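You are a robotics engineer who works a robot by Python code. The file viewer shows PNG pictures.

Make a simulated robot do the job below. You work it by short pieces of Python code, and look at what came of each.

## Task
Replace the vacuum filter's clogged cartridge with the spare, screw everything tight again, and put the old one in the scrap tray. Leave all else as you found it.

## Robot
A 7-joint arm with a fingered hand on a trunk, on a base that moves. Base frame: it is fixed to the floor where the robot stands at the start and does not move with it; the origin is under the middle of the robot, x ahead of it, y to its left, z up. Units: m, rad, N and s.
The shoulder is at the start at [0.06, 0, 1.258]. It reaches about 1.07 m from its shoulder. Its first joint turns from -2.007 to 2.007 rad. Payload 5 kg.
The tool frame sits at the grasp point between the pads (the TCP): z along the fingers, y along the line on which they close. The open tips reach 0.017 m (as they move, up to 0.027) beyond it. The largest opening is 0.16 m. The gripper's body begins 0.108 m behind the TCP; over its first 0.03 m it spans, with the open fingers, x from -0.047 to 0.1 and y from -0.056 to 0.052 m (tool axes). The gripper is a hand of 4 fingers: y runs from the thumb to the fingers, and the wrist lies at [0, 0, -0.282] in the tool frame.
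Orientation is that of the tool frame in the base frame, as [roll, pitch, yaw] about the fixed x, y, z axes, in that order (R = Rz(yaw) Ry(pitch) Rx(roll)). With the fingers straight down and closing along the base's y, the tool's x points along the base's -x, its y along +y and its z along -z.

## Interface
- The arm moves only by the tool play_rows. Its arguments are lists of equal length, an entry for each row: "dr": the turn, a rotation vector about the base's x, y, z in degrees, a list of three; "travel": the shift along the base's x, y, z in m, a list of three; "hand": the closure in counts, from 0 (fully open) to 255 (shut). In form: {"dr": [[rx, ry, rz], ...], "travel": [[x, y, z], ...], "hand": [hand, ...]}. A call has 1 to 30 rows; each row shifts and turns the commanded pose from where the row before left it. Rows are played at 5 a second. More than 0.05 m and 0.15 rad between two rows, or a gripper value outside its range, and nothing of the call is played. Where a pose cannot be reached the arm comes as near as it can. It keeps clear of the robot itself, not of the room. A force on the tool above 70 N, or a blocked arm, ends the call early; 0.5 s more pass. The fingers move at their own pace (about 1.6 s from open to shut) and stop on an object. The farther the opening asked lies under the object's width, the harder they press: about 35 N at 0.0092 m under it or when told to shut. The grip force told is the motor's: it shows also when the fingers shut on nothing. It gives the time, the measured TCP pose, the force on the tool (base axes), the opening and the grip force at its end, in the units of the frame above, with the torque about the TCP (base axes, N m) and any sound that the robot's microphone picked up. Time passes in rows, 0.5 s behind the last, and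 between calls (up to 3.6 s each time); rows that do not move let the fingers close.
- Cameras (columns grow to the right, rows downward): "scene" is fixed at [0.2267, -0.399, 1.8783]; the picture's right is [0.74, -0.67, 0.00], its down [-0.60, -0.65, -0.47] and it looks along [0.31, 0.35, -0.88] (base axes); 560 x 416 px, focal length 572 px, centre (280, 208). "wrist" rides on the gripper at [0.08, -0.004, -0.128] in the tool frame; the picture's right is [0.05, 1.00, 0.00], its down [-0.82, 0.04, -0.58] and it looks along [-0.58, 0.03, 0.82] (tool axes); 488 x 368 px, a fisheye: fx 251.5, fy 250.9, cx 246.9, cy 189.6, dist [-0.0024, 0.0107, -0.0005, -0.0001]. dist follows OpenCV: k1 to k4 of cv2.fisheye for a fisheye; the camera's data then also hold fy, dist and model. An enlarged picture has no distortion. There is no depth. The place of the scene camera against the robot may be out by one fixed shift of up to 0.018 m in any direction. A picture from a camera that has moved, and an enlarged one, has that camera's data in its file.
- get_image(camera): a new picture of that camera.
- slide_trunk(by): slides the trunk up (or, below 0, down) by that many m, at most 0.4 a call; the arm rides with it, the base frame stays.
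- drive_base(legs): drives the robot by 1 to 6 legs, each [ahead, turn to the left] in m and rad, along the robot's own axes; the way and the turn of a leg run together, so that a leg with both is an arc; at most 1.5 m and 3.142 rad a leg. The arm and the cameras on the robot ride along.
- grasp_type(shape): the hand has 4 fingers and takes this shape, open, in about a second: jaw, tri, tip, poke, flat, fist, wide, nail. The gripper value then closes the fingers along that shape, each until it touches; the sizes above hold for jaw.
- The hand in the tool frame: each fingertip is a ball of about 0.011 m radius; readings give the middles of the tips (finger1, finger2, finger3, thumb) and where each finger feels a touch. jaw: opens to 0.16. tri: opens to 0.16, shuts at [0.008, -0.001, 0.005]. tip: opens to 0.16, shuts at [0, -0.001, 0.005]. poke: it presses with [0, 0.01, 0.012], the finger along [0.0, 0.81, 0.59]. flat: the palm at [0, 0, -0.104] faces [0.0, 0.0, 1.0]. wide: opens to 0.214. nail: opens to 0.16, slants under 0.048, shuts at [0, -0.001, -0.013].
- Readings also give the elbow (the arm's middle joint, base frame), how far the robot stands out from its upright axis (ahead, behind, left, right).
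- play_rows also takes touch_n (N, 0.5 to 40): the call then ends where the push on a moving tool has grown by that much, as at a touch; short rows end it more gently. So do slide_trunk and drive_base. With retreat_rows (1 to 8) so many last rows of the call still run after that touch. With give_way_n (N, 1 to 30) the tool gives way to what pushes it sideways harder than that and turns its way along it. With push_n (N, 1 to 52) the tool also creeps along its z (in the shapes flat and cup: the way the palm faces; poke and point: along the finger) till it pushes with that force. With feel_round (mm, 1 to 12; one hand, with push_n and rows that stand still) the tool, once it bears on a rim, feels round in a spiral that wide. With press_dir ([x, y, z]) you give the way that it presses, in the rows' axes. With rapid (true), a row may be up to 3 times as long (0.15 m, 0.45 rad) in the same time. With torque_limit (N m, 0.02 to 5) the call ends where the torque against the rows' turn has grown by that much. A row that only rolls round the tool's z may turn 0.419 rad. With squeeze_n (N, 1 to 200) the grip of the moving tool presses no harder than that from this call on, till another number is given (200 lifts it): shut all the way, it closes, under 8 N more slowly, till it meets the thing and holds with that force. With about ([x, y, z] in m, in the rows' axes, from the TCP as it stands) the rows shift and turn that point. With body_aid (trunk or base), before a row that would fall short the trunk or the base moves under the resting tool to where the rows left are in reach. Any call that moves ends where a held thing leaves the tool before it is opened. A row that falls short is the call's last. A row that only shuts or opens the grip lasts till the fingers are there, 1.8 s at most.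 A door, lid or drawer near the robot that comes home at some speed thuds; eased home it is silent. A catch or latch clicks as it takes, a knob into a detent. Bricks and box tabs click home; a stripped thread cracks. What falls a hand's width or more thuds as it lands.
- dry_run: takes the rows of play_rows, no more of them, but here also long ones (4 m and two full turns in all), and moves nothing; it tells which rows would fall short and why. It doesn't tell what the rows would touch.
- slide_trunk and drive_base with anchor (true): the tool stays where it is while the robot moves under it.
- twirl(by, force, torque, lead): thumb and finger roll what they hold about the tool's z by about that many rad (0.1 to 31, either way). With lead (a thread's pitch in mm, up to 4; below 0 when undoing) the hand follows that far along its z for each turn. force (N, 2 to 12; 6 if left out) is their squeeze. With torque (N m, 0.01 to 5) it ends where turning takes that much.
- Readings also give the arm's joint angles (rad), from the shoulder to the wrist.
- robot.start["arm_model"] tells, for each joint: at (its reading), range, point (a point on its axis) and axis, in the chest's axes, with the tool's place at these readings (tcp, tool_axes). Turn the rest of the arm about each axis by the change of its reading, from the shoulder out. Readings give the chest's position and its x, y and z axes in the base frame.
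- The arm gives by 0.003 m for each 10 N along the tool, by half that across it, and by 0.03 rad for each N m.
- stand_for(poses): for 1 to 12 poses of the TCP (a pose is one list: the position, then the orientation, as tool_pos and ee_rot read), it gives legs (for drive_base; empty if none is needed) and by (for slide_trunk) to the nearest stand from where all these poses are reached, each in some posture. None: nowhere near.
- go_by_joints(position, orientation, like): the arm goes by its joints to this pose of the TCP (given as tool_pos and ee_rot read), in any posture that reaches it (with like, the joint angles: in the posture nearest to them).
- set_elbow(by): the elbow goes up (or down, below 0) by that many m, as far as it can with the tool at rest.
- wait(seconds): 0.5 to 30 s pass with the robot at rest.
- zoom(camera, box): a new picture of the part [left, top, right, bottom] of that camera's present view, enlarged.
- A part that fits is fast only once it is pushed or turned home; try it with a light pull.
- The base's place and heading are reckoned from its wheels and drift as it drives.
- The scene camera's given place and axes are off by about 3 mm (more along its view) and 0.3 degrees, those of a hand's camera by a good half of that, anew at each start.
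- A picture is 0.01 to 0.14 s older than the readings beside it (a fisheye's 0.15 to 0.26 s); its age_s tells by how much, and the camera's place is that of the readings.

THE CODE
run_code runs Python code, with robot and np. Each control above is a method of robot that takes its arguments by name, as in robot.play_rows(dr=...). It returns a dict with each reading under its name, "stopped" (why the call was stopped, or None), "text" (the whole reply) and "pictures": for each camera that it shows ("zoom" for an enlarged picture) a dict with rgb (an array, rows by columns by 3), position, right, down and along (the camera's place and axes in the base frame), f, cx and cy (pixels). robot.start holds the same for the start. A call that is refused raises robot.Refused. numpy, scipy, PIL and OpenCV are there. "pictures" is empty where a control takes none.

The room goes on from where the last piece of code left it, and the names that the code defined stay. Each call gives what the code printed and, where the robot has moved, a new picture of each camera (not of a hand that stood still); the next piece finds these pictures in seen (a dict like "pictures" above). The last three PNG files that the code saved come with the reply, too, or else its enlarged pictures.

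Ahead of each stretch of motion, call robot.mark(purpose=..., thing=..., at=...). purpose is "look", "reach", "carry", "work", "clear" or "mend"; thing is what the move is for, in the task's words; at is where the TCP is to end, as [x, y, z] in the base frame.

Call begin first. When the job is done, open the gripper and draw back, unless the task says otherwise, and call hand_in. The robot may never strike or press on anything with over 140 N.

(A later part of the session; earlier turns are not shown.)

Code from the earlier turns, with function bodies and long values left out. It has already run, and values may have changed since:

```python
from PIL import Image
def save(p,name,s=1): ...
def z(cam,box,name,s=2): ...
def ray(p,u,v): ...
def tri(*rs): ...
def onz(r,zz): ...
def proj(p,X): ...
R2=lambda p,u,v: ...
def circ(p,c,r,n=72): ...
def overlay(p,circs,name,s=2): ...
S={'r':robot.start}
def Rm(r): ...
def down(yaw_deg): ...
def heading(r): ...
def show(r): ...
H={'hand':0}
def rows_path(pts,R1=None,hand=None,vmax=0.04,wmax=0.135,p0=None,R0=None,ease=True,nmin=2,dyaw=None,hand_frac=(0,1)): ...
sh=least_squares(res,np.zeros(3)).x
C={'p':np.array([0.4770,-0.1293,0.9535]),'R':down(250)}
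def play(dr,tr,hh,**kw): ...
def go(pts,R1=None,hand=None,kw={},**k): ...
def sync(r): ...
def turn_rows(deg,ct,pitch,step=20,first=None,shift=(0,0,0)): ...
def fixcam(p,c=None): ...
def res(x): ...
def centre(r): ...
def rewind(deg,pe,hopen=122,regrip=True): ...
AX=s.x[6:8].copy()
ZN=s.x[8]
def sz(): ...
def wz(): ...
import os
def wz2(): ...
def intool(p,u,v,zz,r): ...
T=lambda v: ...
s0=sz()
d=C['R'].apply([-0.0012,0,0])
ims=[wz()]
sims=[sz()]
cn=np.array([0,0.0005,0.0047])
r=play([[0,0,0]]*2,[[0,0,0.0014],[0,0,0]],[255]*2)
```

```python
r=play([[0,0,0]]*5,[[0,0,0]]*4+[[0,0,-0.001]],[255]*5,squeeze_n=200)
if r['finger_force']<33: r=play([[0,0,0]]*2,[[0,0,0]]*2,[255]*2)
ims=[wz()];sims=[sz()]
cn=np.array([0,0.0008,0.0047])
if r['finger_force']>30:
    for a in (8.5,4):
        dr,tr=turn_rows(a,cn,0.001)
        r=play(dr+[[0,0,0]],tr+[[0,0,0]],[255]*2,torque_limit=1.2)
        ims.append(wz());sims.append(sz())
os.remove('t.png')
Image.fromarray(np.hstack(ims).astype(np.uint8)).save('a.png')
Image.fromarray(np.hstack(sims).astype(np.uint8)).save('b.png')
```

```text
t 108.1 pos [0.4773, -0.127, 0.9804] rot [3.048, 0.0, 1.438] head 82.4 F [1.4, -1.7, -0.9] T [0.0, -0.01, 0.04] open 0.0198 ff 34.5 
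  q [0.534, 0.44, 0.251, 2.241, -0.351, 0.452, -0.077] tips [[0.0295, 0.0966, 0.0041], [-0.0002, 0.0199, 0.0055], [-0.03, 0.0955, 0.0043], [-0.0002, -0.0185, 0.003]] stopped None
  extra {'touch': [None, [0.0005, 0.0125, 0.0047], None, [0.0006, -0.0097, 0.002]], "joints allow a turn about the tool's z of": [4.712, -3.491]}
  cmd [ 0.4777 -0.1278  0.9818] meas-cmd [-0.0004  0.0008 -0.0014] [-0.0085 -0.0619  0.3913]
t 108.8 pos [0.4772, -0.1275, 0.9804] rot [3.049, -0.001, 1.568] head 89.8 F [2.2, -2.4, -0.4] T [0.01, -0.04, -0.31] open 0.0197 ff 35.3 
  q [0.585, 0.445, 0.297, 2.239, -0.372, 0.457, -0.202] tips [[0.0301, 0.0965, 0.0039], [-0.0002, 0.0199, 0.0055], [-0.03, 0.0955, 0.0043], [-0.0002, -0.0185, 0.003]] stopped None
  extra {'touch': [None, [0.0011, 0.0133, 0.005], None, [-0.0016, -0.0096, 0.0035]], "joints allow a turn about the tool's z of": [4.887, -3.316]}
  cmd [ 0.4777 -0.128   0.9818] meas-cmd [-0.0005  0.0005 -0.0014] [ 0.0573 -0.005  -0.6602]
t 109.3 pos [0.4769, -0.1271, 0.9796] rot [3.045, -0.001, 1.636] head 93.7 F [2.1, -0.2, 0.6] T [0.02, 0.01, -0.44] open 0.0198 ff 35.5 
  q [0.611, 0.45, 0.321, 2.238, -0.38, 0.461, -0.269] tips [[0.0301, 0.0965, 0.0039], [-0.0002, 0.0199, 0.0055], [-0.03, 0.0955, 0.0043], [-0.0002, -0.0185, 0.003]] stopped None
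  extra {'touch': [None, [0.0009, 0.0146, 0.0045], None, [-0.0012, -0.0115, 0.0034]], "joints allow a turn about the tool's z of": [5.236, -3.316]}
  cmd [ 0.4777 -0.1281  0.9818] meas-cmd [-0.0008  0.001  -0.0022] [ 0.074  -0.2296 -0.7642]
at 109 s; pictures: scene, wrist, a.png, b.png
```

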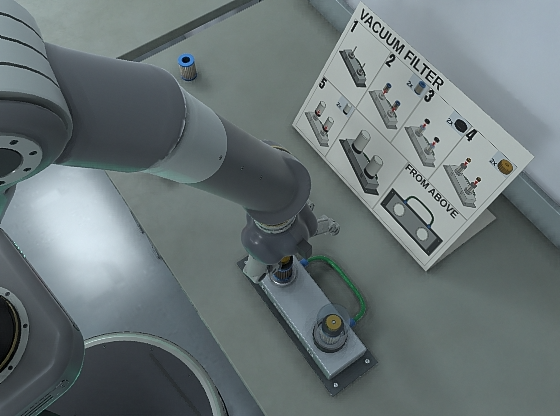

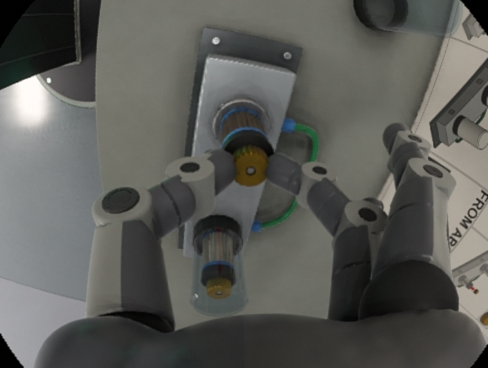

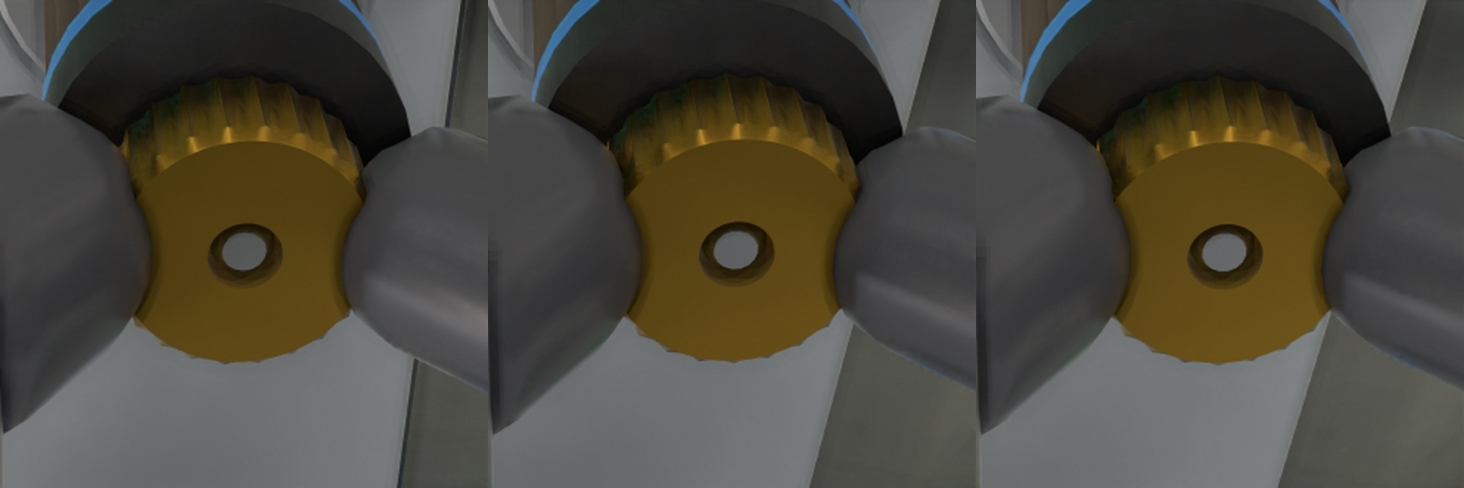

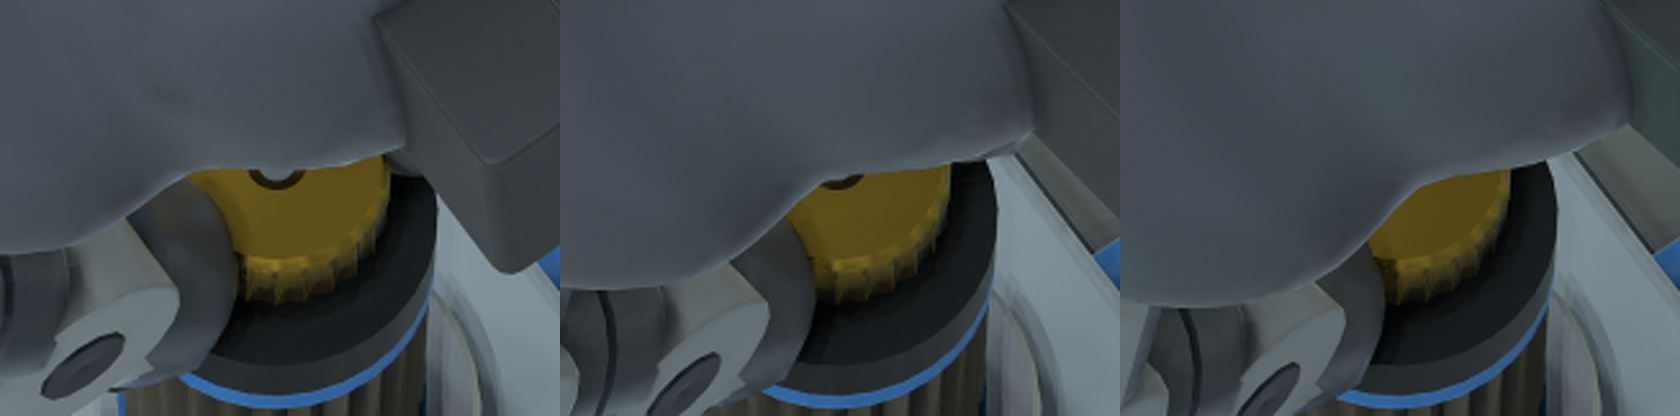

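```python
from scipy.ndimage import map_coordinates
pz0=robot.zoom(camera='scene',box=[268,245,298,272])['pictures']['zoom']
def scfix(p): q=dict(p);q['position']=p['position']+sh;return q
# nut axis as the scene camera sees it
Xn=onz(ray(scfix(pz0),277,161),ZN);print(Xn)
ang=np.radians(np.arange(225,285,0.25))
def prof(img):
    g=np.asarray(img).astype(float)[...,:2].mean(2);o=0
    for dz in np.arange(0.003,0.009,0.0005):
        pts=np.array([proj(scfix(pz0),Xn+[0.0119*np.cos(a),0.0119*np.sin(a),-dz]) for a in ang])
        o=o+map_coordinates(g,[pts[:,1],pts[:,0]],order=1)
    return o
def phase(img,lo=236,hi=281):
    p=prof(img);m=(np.degrees(ang)>=lo)&(np.degrees(ang)<hi);a=ang[m];p=p[m]
    p=p-np.polyval(np.polyfit(a,p,2),a);c=np.sum(p*np.exp(1j*24*a));return np.degrees(np.angle(c))/24,abs(c)/len(a)
print([np.round(phase(s_),2) for s_ in [s0]+sims])
for a in (2.5,2.5):
    dr,tr=turn_rows(a,cn,0.001)
    r=play(dr+[[0,0,0]],tr+[[0,0,0]],[255]*2,torque_limit=1.2)
    ims.append(wz());sims.append(sz());print(phase(sims[-1]))
    if r['torque'][2]>-0.25: break
os.remove('t.png')
strips=[np.asarray(s_)[215:315,230:400] for s_ in sims]
im=Image.fromarray(np.vstack(strips).astype(np.uint8));im=im.resize((im.width*2,im.height*2),Image.BICUBIC)
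a=np.clip(np.array(im).astype(float)*2.0,0,255).astype(np.uint8)
for x in (92,150,203,252): a[:,x]=(255,0,0)
Image.fromarray(a).save('a.png')
```

```text
[ 0.478  -0.1273  0.976 ]
[array([ 0.07, 16.58]), array([-0.33, 17.67]), array([ 0.41, 13.54]), array([1.97, 7.21])]
t 109.8 pos [0.4769, -0.1267, 0.9796] rot [3.044, 0.0, 1.677] head 96.1 F [2.1, -0.7, -0.2] T [0.01, 0.03, -0.5] open 0.0198 ff 35.0 
  q [0.625, 0.452, 0.337, 2.238, -0.387, 0.463, -0.307] tips [[0.0301, 0.0965, 0.0039], [-0.0002, 0.0199, 0.0055], [-0.03, 0.0955, 0.0043], [-0.0002, -0.0185, 0.003]] stopped None
  extra {'touch': [None, [0.0004, 0.0144, 0.0057], None, [-0.0013, -0.0115, 0.0028]], "joints allow a turn about the tool's z of": [5.411, -3.142]}
  cmd [ 0.4777 -0.1282  0.9818] meas-cmd [-0.0008  0.0015 -0.0022] [ 0.0332 -0.2898 -0.915 ]
(np.float64(1.9494188287154952), np.float64(9.0387302697242))
t 110.4 pos [0.4769, -0.1267, 0.9796] rot [3.051, 0.006, 1.724] head 98.8 F [1.7, -1.1, 0.3] T [-0.01, -0.05, -0.39] open 0.0197 ff 35.0 
  q [0.63, 0.454, 0.344, 2.234, -0.405, 0.471, -0.34] tips [[0.0301, 0.0965, 0.0039], [-0.0002, 0.0199, 0.0055], [-0.03, 0.0955, 0.0043], [-0.0002, -0.0185, 0.003]] stopped None
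  extra {'touch': [None, [0.0016, 0.0136, 0.0047], None, [-0.001, -0.011, 0.0038]], "joints allow a turn about the tool's z of": [5.411, -3.142]}
  cmd [ 0.4777 -0.1282  0.9818] meas-cmd [-0.0008  0.0015 -0.0022] [-0.3568  0.0534 -0.7224]
(np.float64(5.173479884710932), np.float64(8.202743079218065))
at 110 s; pictures: scene, wrist, a.png
```

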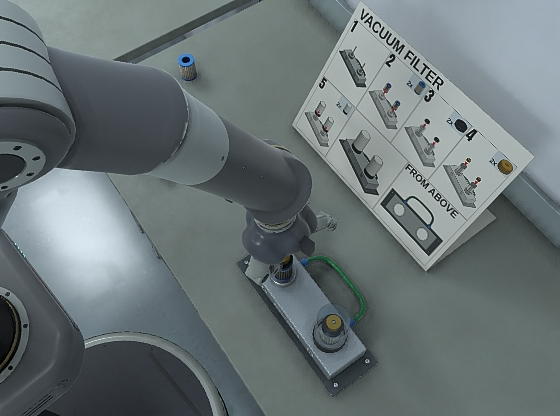

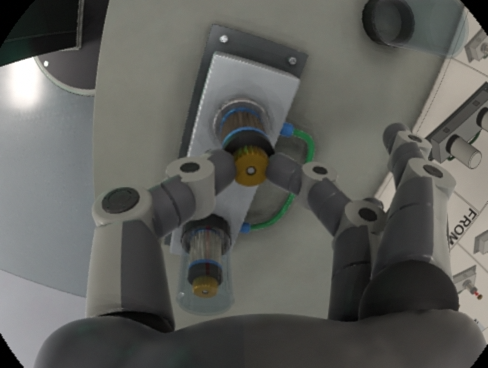

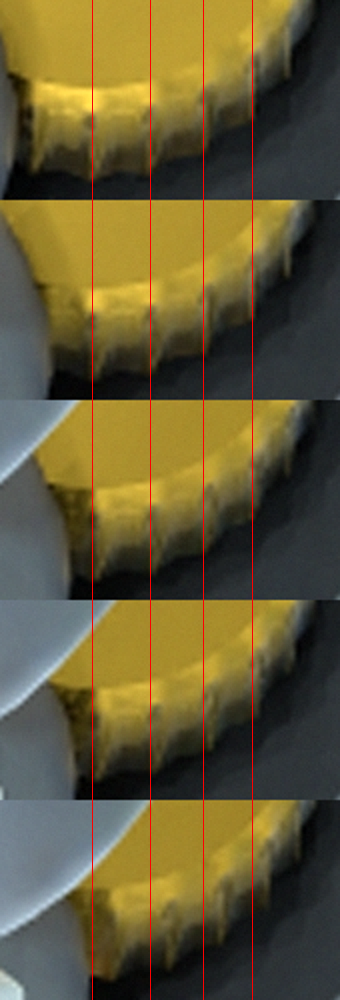

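```python
nut_turn=6
for a in (16,24,32):
    dr,tr=turn_rows(a,cn,0.001,step=8)
    r=play(dr+[[0,0,0]],tr+[[0,0,0]],[255]*(len(dr)+1),torque_limit=1.2);nut_turn+=a
    ims.append(wz())
    if abs(r['torque'][2])<0.05 or r['stopped']: break
os.remove('t.png')
Image.fromarray(np.hstack(ims[4:]).astype(np.uint8)).save('a.png')
```

```text
t 111.1 pos [0.4773, -0.1273, 0.9798] rot [3.054, 0.0, 2.012] head 115.3 F [1.6, -0.4, -1.5] T [0.02, 0.03, -0.11] open 0.0193 ff 35.1 
  q [0.731, 0.478, 0.44, 2.217, -0.454, 0.513, -0.621] tips [[0.0301, 0.0965, 0.0039], [-0.0002, 0.0199, 0.0055], [-0.03, 0.0955, 0.0043], [-0.0002, -0.0185, 0.003]] stopped None
  extra {'touch': [None, [0.0009, 0.0137, 0.0056], None, [-0.0008, -0.0096, 0.0032]], "joints allow a turn about the tool's z of": [5.76, -2.793]}
  cmd [ 0.4778 -0.1285  0.9819] meas-cmd [-0.0005  0.0012 -0.0021] [-0.1206  0.2541 -0.2209]
t 112.1 pos [0.4772, -0.1281, 0.9789] rot [3.053, 0.001, 2.433] head 139.4 F [1.8, -0.9, 0.0] T [-0.01, 0.01, -0.06] open 0.0193 ff 34.6 
  q [0.845, 0.522, 0.559, 2.189, -0.545, 0.576, -1.011] tips [[0.0301, 0.0965, 0.0039], [-0.0002, 0.0199, 0.0055], [-0.03, 0.0955, 0.0043], [-0.0002, -0.0185, 0.003]] stopped None
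  extra {'touch': [None, [0.0011, 0.0126, 0.0044], None, [-0.0011, -0.0101, 0.003]], "joints allow a turn about the tool's z of": [6.283, -2.443]}
  cmd [ 0.4781 -0.129   0.9819] meas-cmd [-0.0009  0.0009 -0.003 ] [-0.2075  0.1021 -0.0995]
t 113.4 pos [0.4798, -0.1293, 0.9797] rot [3.051, 0.002, 2.995] head 171.6 F [0.9, -0.2, -2.1] T [-0.01, -0.01, -0.06] open 0.0193 ff 35.0 
  q [0.972, 0.597, 0.714, 2.143, -0.707, 0.703, -1.504] tips [[0.0301, 0.0965, 0.0039], [-0.0002, 0.0199, 0.0055], [-0.03, 0.0955, 0.0043], [-0.0002, -0.0185, 0.003]] stopped None
  extra {'touch': [None, [0.0001, 0.0135, 0.0054], None, [-0.0009, -0.01, 0.0028]], "joints allow a turn about the tool's z of": [6.283, -1.745]}
  cmd [ 0.4787 -0.1292  0.982 ] meas-cmd [ 0.0011 -0.0001 -0.0023] [-0.1251 -0.0973  0.1008]
at 113 s; pictures: scene, wrist, a.png
```

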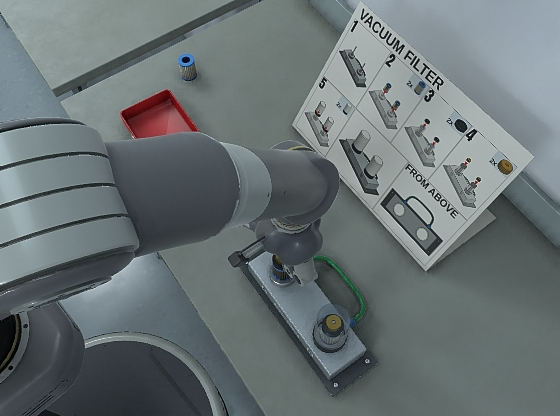

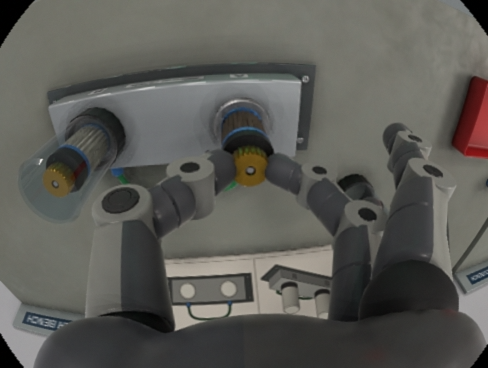

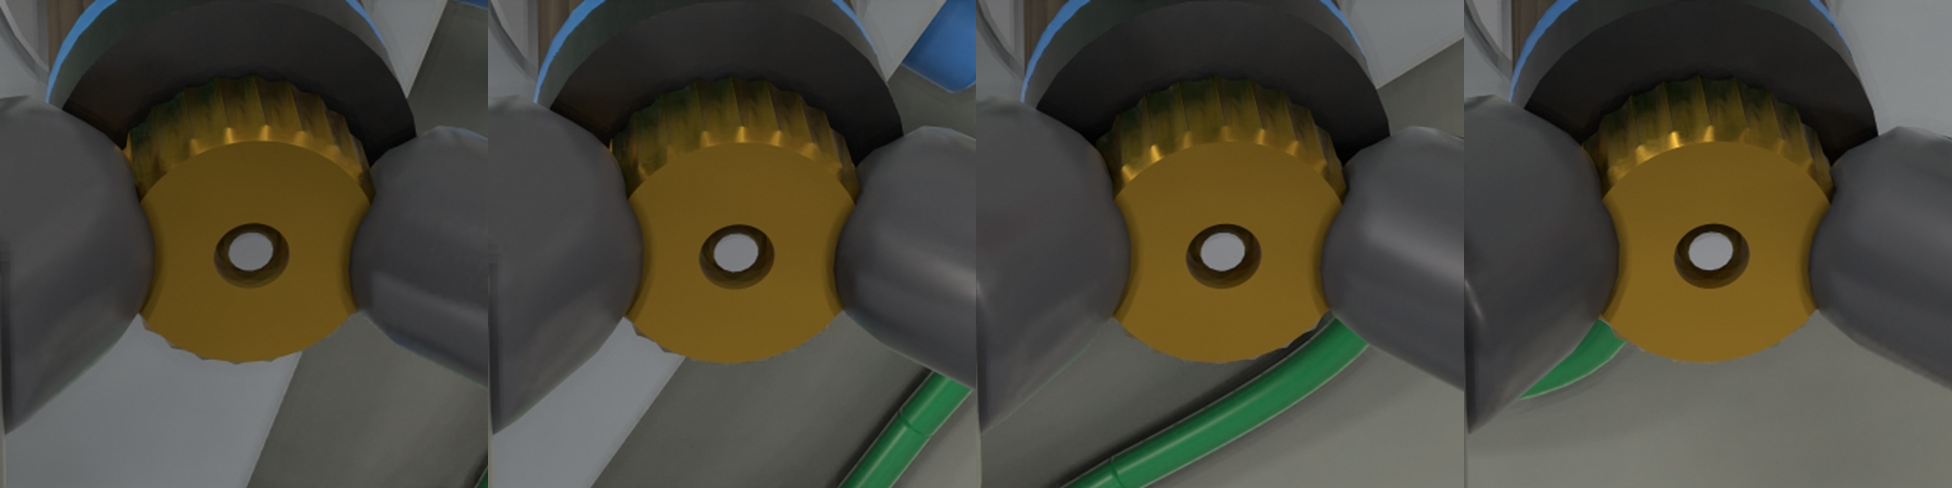

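```python
r=robot.twirl(by=-9,force=10,lead=-1.0);print(r['text']);sync(r)
pn10=z('wrist',[190,110,310,230],'a.png')
```

```text
clock: 157.8
tool_pos: [0.4792, -0.1288, 0.9821]
ee_rot: [3.053, -0.039, 2.573]
contact_force: [0.2, -0.8, -0.7]
mean force: [0.13, 0.04, -0.01]
torque: [-0.04, -0.03, 0.01]
opening: 0.0282
finger_force: 0.1
shape: tip
fingertips: [[0.0296, 0.1233, -0.0128], [0.0003, 0.0254, 0.0058], [-0.0297, 0.1253, -0.0152], [0.0001, -0.0261, 0.0041]]
joint angles: [0.796, 0.529, 0.501, 2.14, -0.449, 0.658, -1.285]
elbow: [0.2313, -0.1474, 1.5713]
trunk travel left (down, up): [-0.865, 0.125]
robot x, y, heading: [-0.0004, -0.0013, 0.001]
stands out: [0.589, 0.302, 0.345, 0.345]
chest position: [-0.0003, -0.0002, 1.2555]
chest axes: [[1.0, 0.0, -0.0001], [0.0, 1.0, 0.0], [0.0001, 0.0, 1.0]]
fingers rolled: -9.006
strokes: 4
t 157.8 pos [0.4792, -0.1288, 0.9821] rot [3.053, -0.039, 2.573] head 147.4 F [0.2, -0.8, -0.7] T [-0.04, -0.03, 0.01] open 0.0282 ff 0.1 
  q [0.796, 0.529, 0.501, 2.14, -0.449, 0.658, -1.285] tips [[0.0296, 0.1233, -0.0128], [0.0003, 0.0254, 0.0058], [-0.0297, 0.1253, -0.0152], [0.0001, -0.0261, 0.0041]] stopped None
  extra {'mean force': [0.13, 0.04, -0.01], 'fingers rolled': -9.006, 'strokes': 4}
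at 158 s; pictures: scene, wrist, a.png
```

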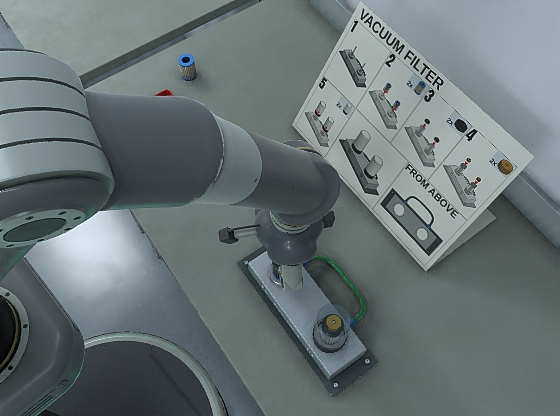

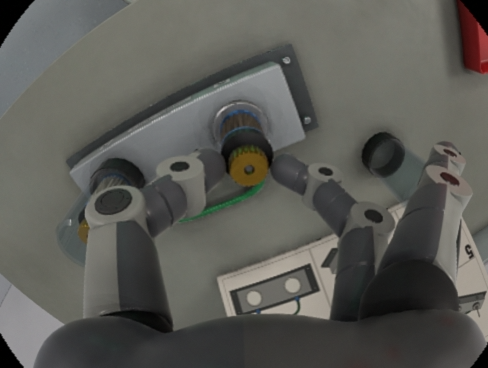

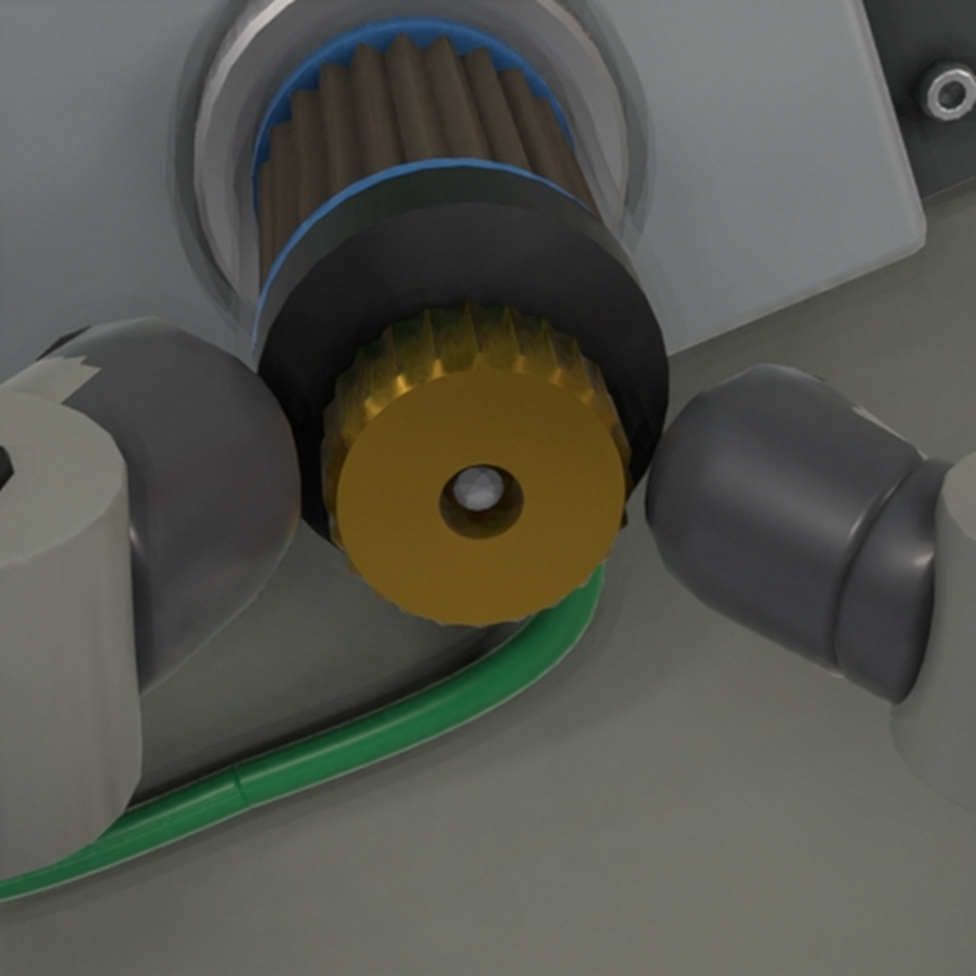

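```python
AX=np.array([0.4785,-0.1273]);H['hand']=208
def roll_rows(deg,step=23.5):
    dr,_=turn_rows(deg,np.zeros(3),0,step=step);return dr,[[0,0,0]]*len(dr)
dr,tr,hh=rows_path([[*AX,0.9825]],down(141),202,p0=C['p'],R0=C['R'],nmin=2)
d2,t2=roll_rows(-103)
r=play(dr+d2+[[0,0,0]]*2,tr+t2+[[0,0,0]]*2,hh+[202]*len(d2)+[226]*2)
```

```text
t 161.3 pos [0.4789, -0.1258, 0.9819] rot [-3.139, -0.003, 0.67] head 38.4 F [0.5, -1.0, 0.0] T [-0.01, -0.03, -0.03] open 0.0221 ff 14.4 
  q [0.258, 0.461, -0.042, 2.157, -0.11, 0.607, 0.408] tips [[0.0302, 0.1043, 0.0004], [0.0001, 0.0198, 0.0064], [-0.0299, 0.1043, -0.0012], [-0.0001, -0.0213, 0.0032]] stopped None
  extra {'mean force': [0.84, -1.34, 0.09], 'touch': [None, [-0.0003, 0.0128, 0.0062], None, [-0.0011, -0.0121, 0.0029]], "joints allow a turn about the tool's z of": [4.363, -4.189]}
  cmd [ 0.4785 -0.1273  0.9825] meas-cmd [ 0.0004  0.0015 -0.0006] [ 0.223  -0.0432  0.3884]
at 161 s; pictures: scene, wrist
```

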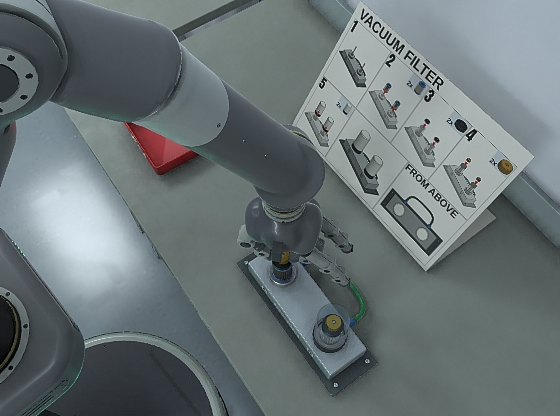

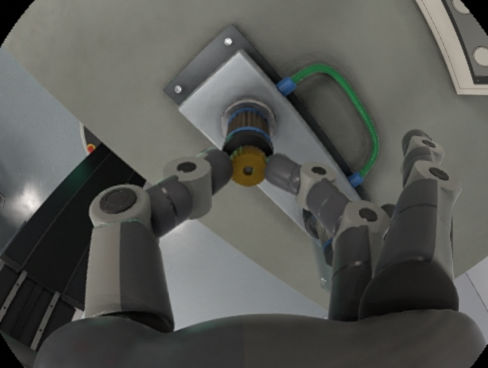

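```python
nut_turn=78+516
def nut_stroke(deg=228,h=230,pull=0.003):
    global nut_turn
    dr,tr=turn_rows(deg,np.zeros(3),0.001,step=23)
    z0=S['r']['tool_pos'][2]
    tr[-1]=tr[-1]+[0,0,pull/2];tr[-2]=tr[-2]+[0,0,pull/2]
    r=play(dr+[[0,0,0]]*2,tr+[[0,0,0]]*2,[h]*(len(dr)+2),torque_limit=0.35);nut_turn+=deg
    print('turned',nut_turn,'rise',r['tool_pos'][2]-z0);return r
r=nut_stroke()
pn11=z('wrist',[190,110,310,230],'a.png')
```

```text
t 164.4 pos [0.4785, -0.1275, 0.9846] rot [3.138, -0.003, -1.634] head -93.6 F [1.7, -1.1, -5.3] T [0.0, 0.03, 0.0] open 0.0192 ff 14.6 
  q [0.995, 0.62, 0.815, 2.157, -0.953, 0.785, -2.937] tips [[0.03, 0.0957, 0.0036], [0.0, 0.0187, 0.0062], [-0.0307, 0.0946, 0.0045], [0.0, -0.0219, 0.004]] stopped None
  extra {'mean force': [0.94, -1.21, -5.3], 'touch': [None, [0.0, 0.0106, 0.0058], None, [-0.0001, -0.0116, 0.004]], "joints allow a turn about the tool's z of": [6.283, -0.175]}
  cmd [ 0.4785 -0.1273  0.9861] meas-cmd [ 0.     -0.0002 -0.0015] [-0.1578  0.2168  0.3784]
turned 822 rise 0.0027000000000000357
at 164 s; pictures: scene, wrist, a.png
```

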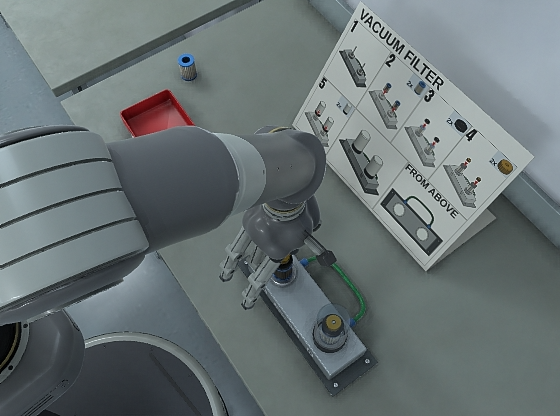

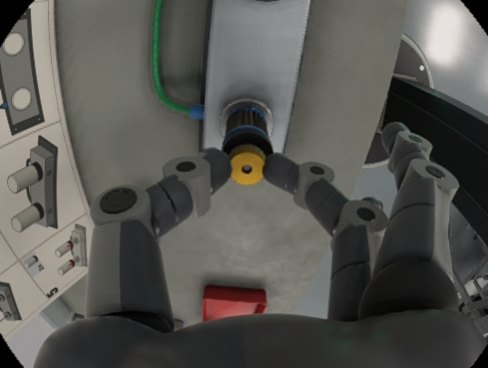

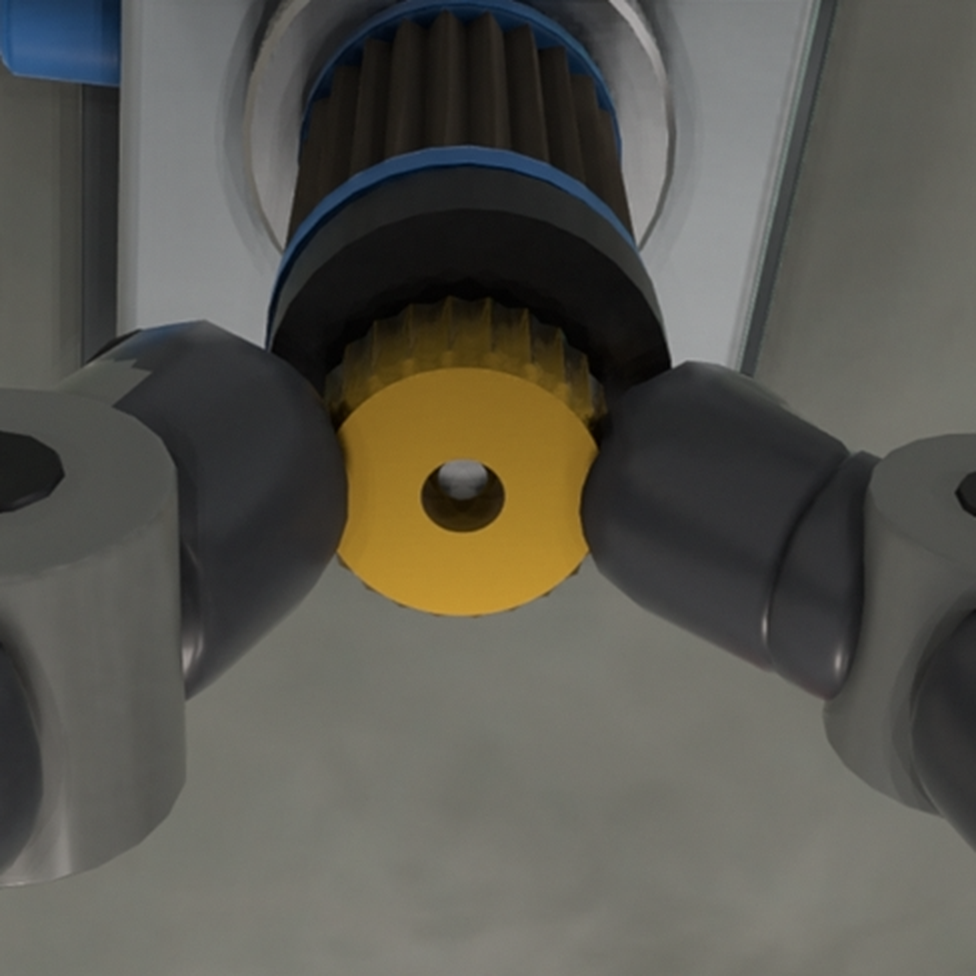

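```python
def nut_back(dz,deg=228,h=230,hopen=203):
    d2,t2=roll_rows(-deg)
    return play([[0,0,0]]*2+d2+[[0,0,0]]*2,[[0,0,dz],[0,0,0]]+t2+[[0,0,0]]*2,[H['hand'],hopen]+[hopen]*len(d2)+[h]*2)
ims=[]
for i in range(2):
    r=nut_back(-0.0034)
    r=nut_stroke();ims.append(wz())
    if r['stopped'] or r['mean force'][2]>-2.5: break
os.remove('t.png')
Image.fromarray(np.hstack(ims).astype(np.uint8)).save('a.png')
```

```text
t 169.7 pos [0.4781, -0.1274, 0.9824] rot [-3.139, -0.005, 0.671] head 38.4 F [2.2, -1.1, -0.6] T [-0.01, -0.02, 0.03] open 0.0223 ff 23.9 
  q [0.271, 0.459, -0.031, 2.159, -0.117, 0.607, 0.412] tips [[0.0296, 0.1061, -0.0012], [0.0005, 0.0194, 0.0047], [-0.0307, 0.1062, 0.0], [0.0, -0.0203, 0.0024]] stopped None
  extra {'mean force': [1.38, -1.01, -0.11], 'touch': [None, [-0.0007, 0.0133, 0.0051], None, [0.0008, -0.0124, 0.0032]], "joints allow a turn about the tool's z of": [4.363, -4.189]}
  cmd [ 0.4785 -0.1273  0.9827] meas-cmd [-0.0004 -0.0001 -0.0003] [ 0.294  -0.1332  0.4458]
t 172.5 pos [0.4795, -0.1277, 0.9842] rot [-3.14, -0.005, -1.63] head -93.4 F [2.9, 0.8, -5.4] T [-0.02, 0.05, -0.04] open 0.0218 ff 24.5 
  q [0.998, 0.614, 0.82, 2.162, -0.956, 0.782, -2.934] tips [[0.029, 0.0954, 0.0033], [0.0001, 0.0194, 0.0046], [-0.0294, 0.0954, 0.0052], [-0.0001, -0.0225, 0.003]] stopped None
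  extra {'mean force': [3.05, -0.12, -6.35], 'touch': [None, [-0.0003, 0.0121, 0.0054], None, [0.001, -0.0117, 0.0038]], "joints allow a turn about the tool's z of": [6.283, -0.175]}
  cmd [ 0.4785 -0.1273  0.9864] meas-cmd [ 0.001  -0.0004 -0.0022] [-0.2918 -0.0726  0.6081]
turned 1050 rise 0.0017999999999999128
t 177.6 pos [0.4784, -0.1259, 0.9817] rot [-3.141, -0.001, 0.664] head 38.0 F [-0.3, -0.3, -0.2] T [-0.04, 0.0, -0.01] open 0.0211 ff 9.4 
  q [0.258, 0.459, -0.042, 2.159, -0.117, 0.611, 0.419] tips [[0.0299, 0.1077, -0.0023], [-0.0005, 0.021, 0.0063], [-0.0309, 0.1065, -0.0023], [0.0004, -0.021, 0.0038]] stopped None
  extra {'mean force': [-0.26, -0.57, 0.6], 'touch': [None, [0.0005, 0.0141, 0.0064], None, [0.0014, -0.0109, 0.0042]], "joints allow a turn about the tool's z of": [4.363, -4.189]}
  cmd [ 0.4785 -0.1273  0.983 ] meas-cmd [-0.0001  0.0014 -0.0013] [ 0.062  -0.0242  0.0444]
t 180.5 pos [0.4802, -0.128, 0.986] rot [-3.138, -0.002, -1.628] head -93.3 F [2.9, -0.1, -5.8] T [-0.02, -0.03, -0.04] open 0.0188 ff 12.6 
  q [1.012, 0.618, 0.831, 2.164, -0.962, 0.78, -2.937] tips [[0.0296, 0.0951, 0.004], [-0.0004, 0.02, 0.0059], [-0.0297, 0.0948, 0.0051], [0.0002, -0.022, 0.0045]] stopped None
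  extra {'mean force': [2.63, -0.12, -6.37], 'touch': [None, [-0.0011, 0.0122, 0.0058], None, [0.0007, -0.0119, 0.0042]], "joints allow a turn about the tool's z of": [6.283, -0.175]}
  cmd [ 0.4785 -0.1273  0.9866] meas-cmd [ 0.0017 -0.0007 -0.0006] [-0.1274 -0.1982  0.7227]
turned 1278 rise 0.0042999999999999705
at 181 s; pictures: scene, wrist, a.png
```

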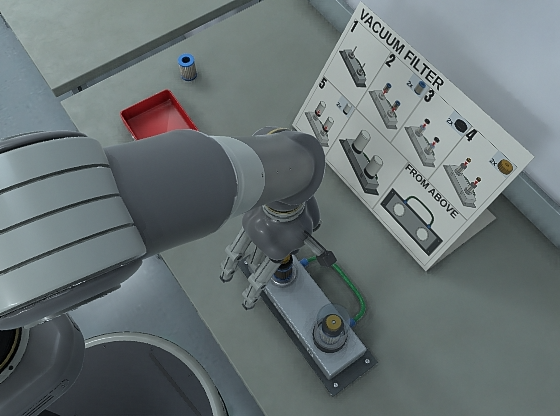

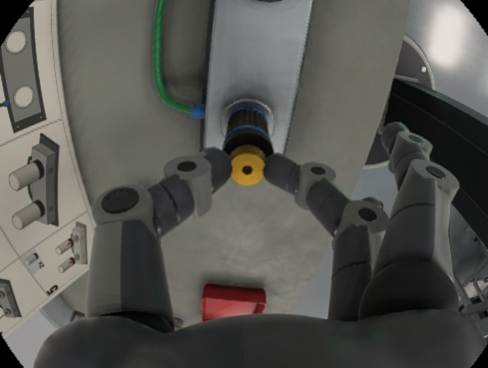

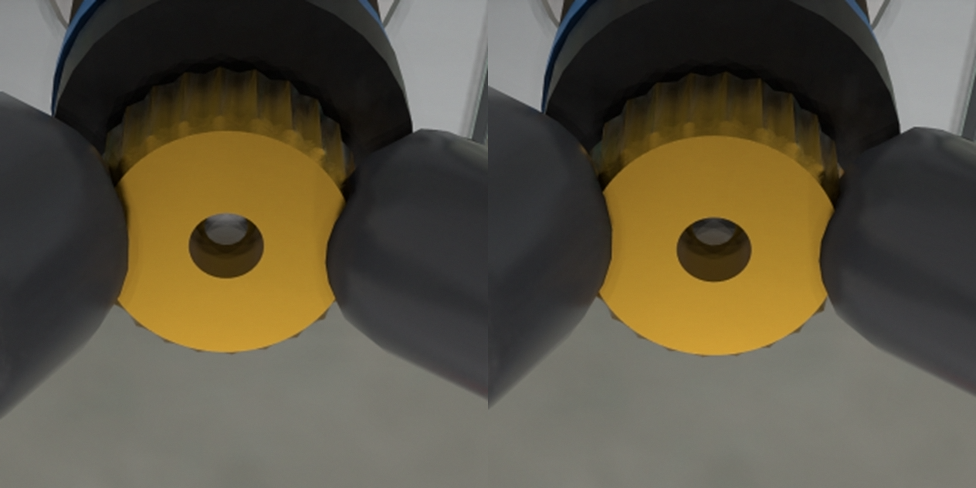

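```python
ims=[]
for i in range(3):
    r=nut_back(-0.0032)
    r=nut_stroke();ims.append(wz())
    if r['stopped'] or r['mean force'][2]>-2.5: break
os.remove('t.png')
Image.fromarray(np.hstack(ims).astype(np.uint8)).save('a.png')
```

```text
t 186.3 pos [0.4792, -0.1263, 0.9845] rot [-3.139, 0.001, 0.665] head 38.1 F [-2.2, -1.0, 0.2] T [-0.07, -0.03, -0.04] open 0.0215 ff 22.9 
  q [0.274, 0.459, -0.024, 2.157, -0.133, 0.614, 0.428] tips [[0.0299, 0.0981, 0.0036], [0.0002, 0.0195, 0.0057], [-0.0303, 0.0978, 0.0039], [-0.0001, -0.0211, 0.0026]] stopped None
  extra {'mean force': [-0.63, -0.75, -0.16], 'touch': [None, [0.0002, 0.0131, 0.0046], None, [0.0, -0.0122, 0.0039]], "joints allow a turn about the tool's z of": [4.363, -4.189]}
  cmd [ 0.4785 -0.1273  0.9834] meas-cmd [0.0007 0.001  0.0011] [0.0817 0.1367 0.1016]
t 189.3 pos [0.4793, -0.1256, 0.9884] rot [-3.137, -0.002, -1.632] head -93.5 F [0.6, 0.2, -1.1] T [0.07, 0.01, 0.04] open 0.021 ff 19.7 
  q [1.014, 0.616, 0.838, 2.161, -0.958, 0.791, -2.936] tips [[0.0293, 0.0949, 0.0044], [0.0, 0.0195, 0.0063], [-0.0299, 0.094, 0.0039], [0.0005, -0.0224, 0.0043]] stopped None
  extra {'mean force': [0.34, -0.3, 0.2], 'touch': [None, [-0.001, 0.0129, 0.0058], None, [0.0009, -0.0119, 0.0038]], "joints allow a turn about the tool's z of": [6.283, -0.175]}
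  cmd [ 0.4785 -0.1273  0.987 ] meas-cmd [0.0008 0.0017 0.0014] [-0.1316 -0.2551  0.4935]
turned 1506 rise 0.0038999999999999035
at 189 s; pictures: scene, wrist, a.png
```

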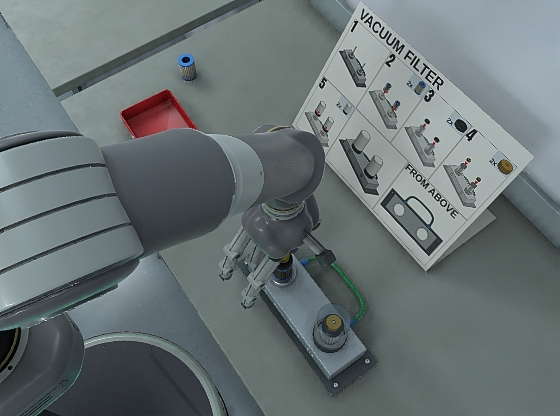

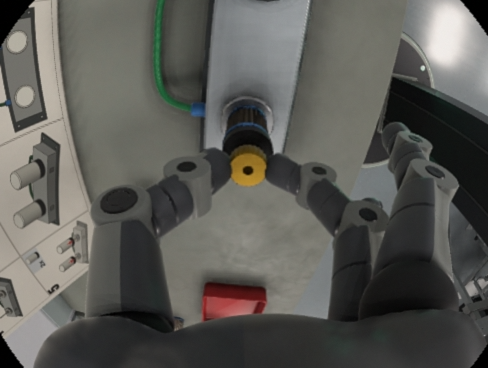

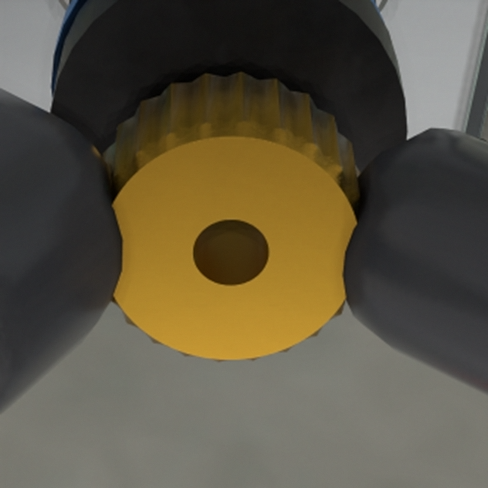

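```python
nut_off=dict(p=np.array(r['tool_pos']),img=z('wrist',[190,110,310,230],'b.png'))
NUT=np.array([0.41,0.04])
robot.mark(purpose='carry',thing='brass nut (set aside)',at=[*NUT,0.862])
r=play([[0,0,0]]*3,[[0,0,0.004]]*3,[230]*3,touch_n=5)
if not r['stopped']:
    x,y=C['p'][:2]
    r=go([[x,y,1.02],[0.43,-0.02,0.99],[*NUT,0.93],[*NUT,0.876]],dyaw=-94,vmax=0.03)
    pn12=z('wrist',[190,110,310,230],'a.png')
```

```text
t 190.4 pos [0.48, -0.1268, 1.001] rot [-3.137, -0.002, -1.634] head -93.6 F [0.0, 0.8, -0.5] T [-0.01, 0.01, 0.04] open 0.021 ff 20.1 
  q [1.035, 0.593, 0.866, 2.159, -0.934, 0.817, -2.967] tips [[0.0293, 0.0949, 0.0044], [0.0, 0.0195, 0.0063], [-0.0299, 0.094, 0.0039], [0.0005, -0.0224, 0.0043]] stopped None
  extra {'touch': [None, [-0.0003, 0.0136, 0.0068], None, [0.0011, -0.0113, 0.004]], "joints allow a turn about the tool's z of": [6.283, -0.175]}
  cmd [ 0.4785 -0.1273  0.999 ] meas-cmd [0.0015 0.0005 0.002 ] [-0.1318 -0.2549  0.379 ]
14 rows
t 194.3 pos [0.4098, 0.0414, 0.8772] rot [-3.137, -0.001, 3.008] head 172.3 F [0.3, -0.3, -0.8] T [-0.01, 0.02, -0.02] open 0.021 ff 19.3 
  q [0.054, 0.649, 0.18, 2.372, -0.77, 0.199, -0.682] tips [[0.0293, 0.0949, 0.0044], [0.0, 0.0195, 0.0063], [-0.0299, 0.094, 0.0039], [0.0005, -0.0224, 0.0043]] stopped None
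  extra {'touch': [None, [-0.0009, 0.0135, 0.0051], None, [0.0017, -0.0126, 0.0047]], "joints allow a turn about the tool's z of": [5.76, -2.618]}
  cmd [0.41  0.04  0.876] meas-cmd [-0.0002  0.0014  0.0012] [-0.2529  0.0926  0.3458]
at 194 s; pictures: scene, wrist, b.png, a.png
```

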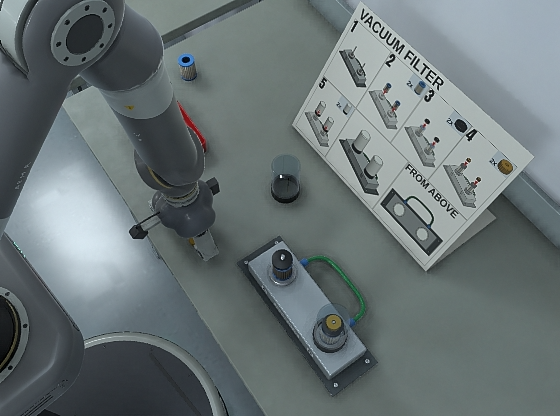

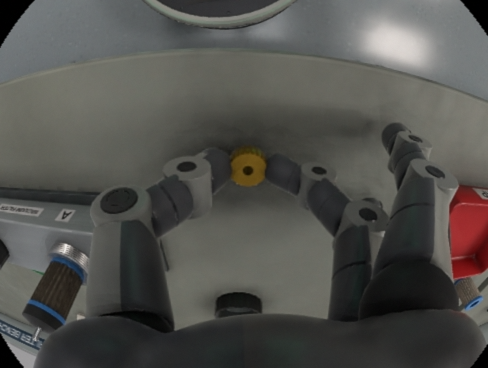

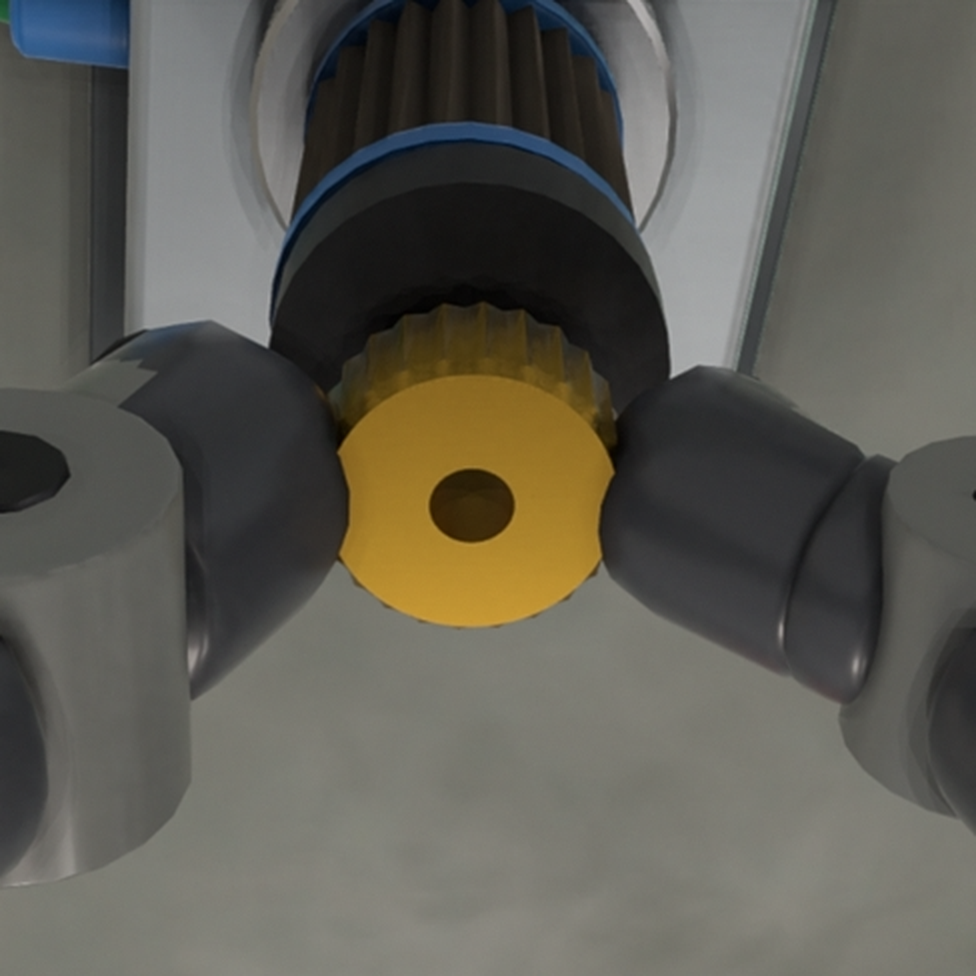

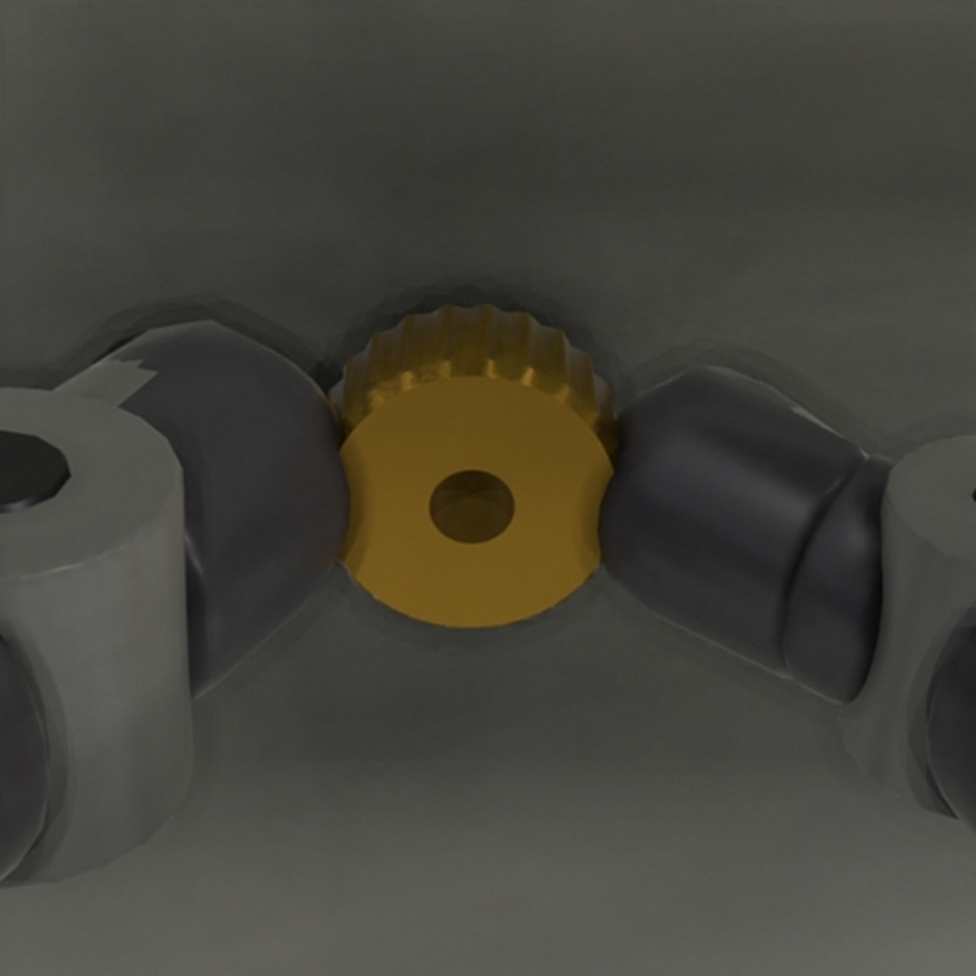

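```python
r=play([[0,0,0]]*10,[[0,0,-0.0025]]*10,[230]*10,touch_n=2.5)
side1=z('wrist',[5,235,105,345],'a.png')
sc1=z('scene',[255,240,315,290],'b.png')
```

```text
t 195.9 pos [0.4103, 0.0409, 0.8684] rot [-3.135, -0.001, 3.008] head 172.3 F [0.5, -0.9, 0.8] T [-0.03, -0.02, 0.03] open 0.021 ff 19.9 
  q [0.024, 0.674, 0.152, 2.363, -0.773, 0.175, -0.661] tips [[0.0293, 0.0949, 0.0044], [0.0, 0.0195, 0.0063], [-0.0299, 0.094, 0.0039], [0.0004, -0.021, 0.0027]] stopped stopped in row 6: the force on the tool changed by as much as was asked; the commanded pose now lies on the row's line, as far along as the tool got
  extra {'touch': [None, [-0.0009, 0.0129, 0.0047], None, [0.002, -0.0128, 0.0051]], "joints allow a turn about the tool's z of": [5.76, -2.793], 'stopped in row 6': "the force on the tool changed by as much as was asked; the commanded pose now lies on the row's line, as far along as the tool got"}
  cmd [0.4103 0.0409 0.8684] meas-cmd [0. 0. 0.] [0. 0. 0.]
at 196 s; pictures: scene, wrist, a.png, b.png
```

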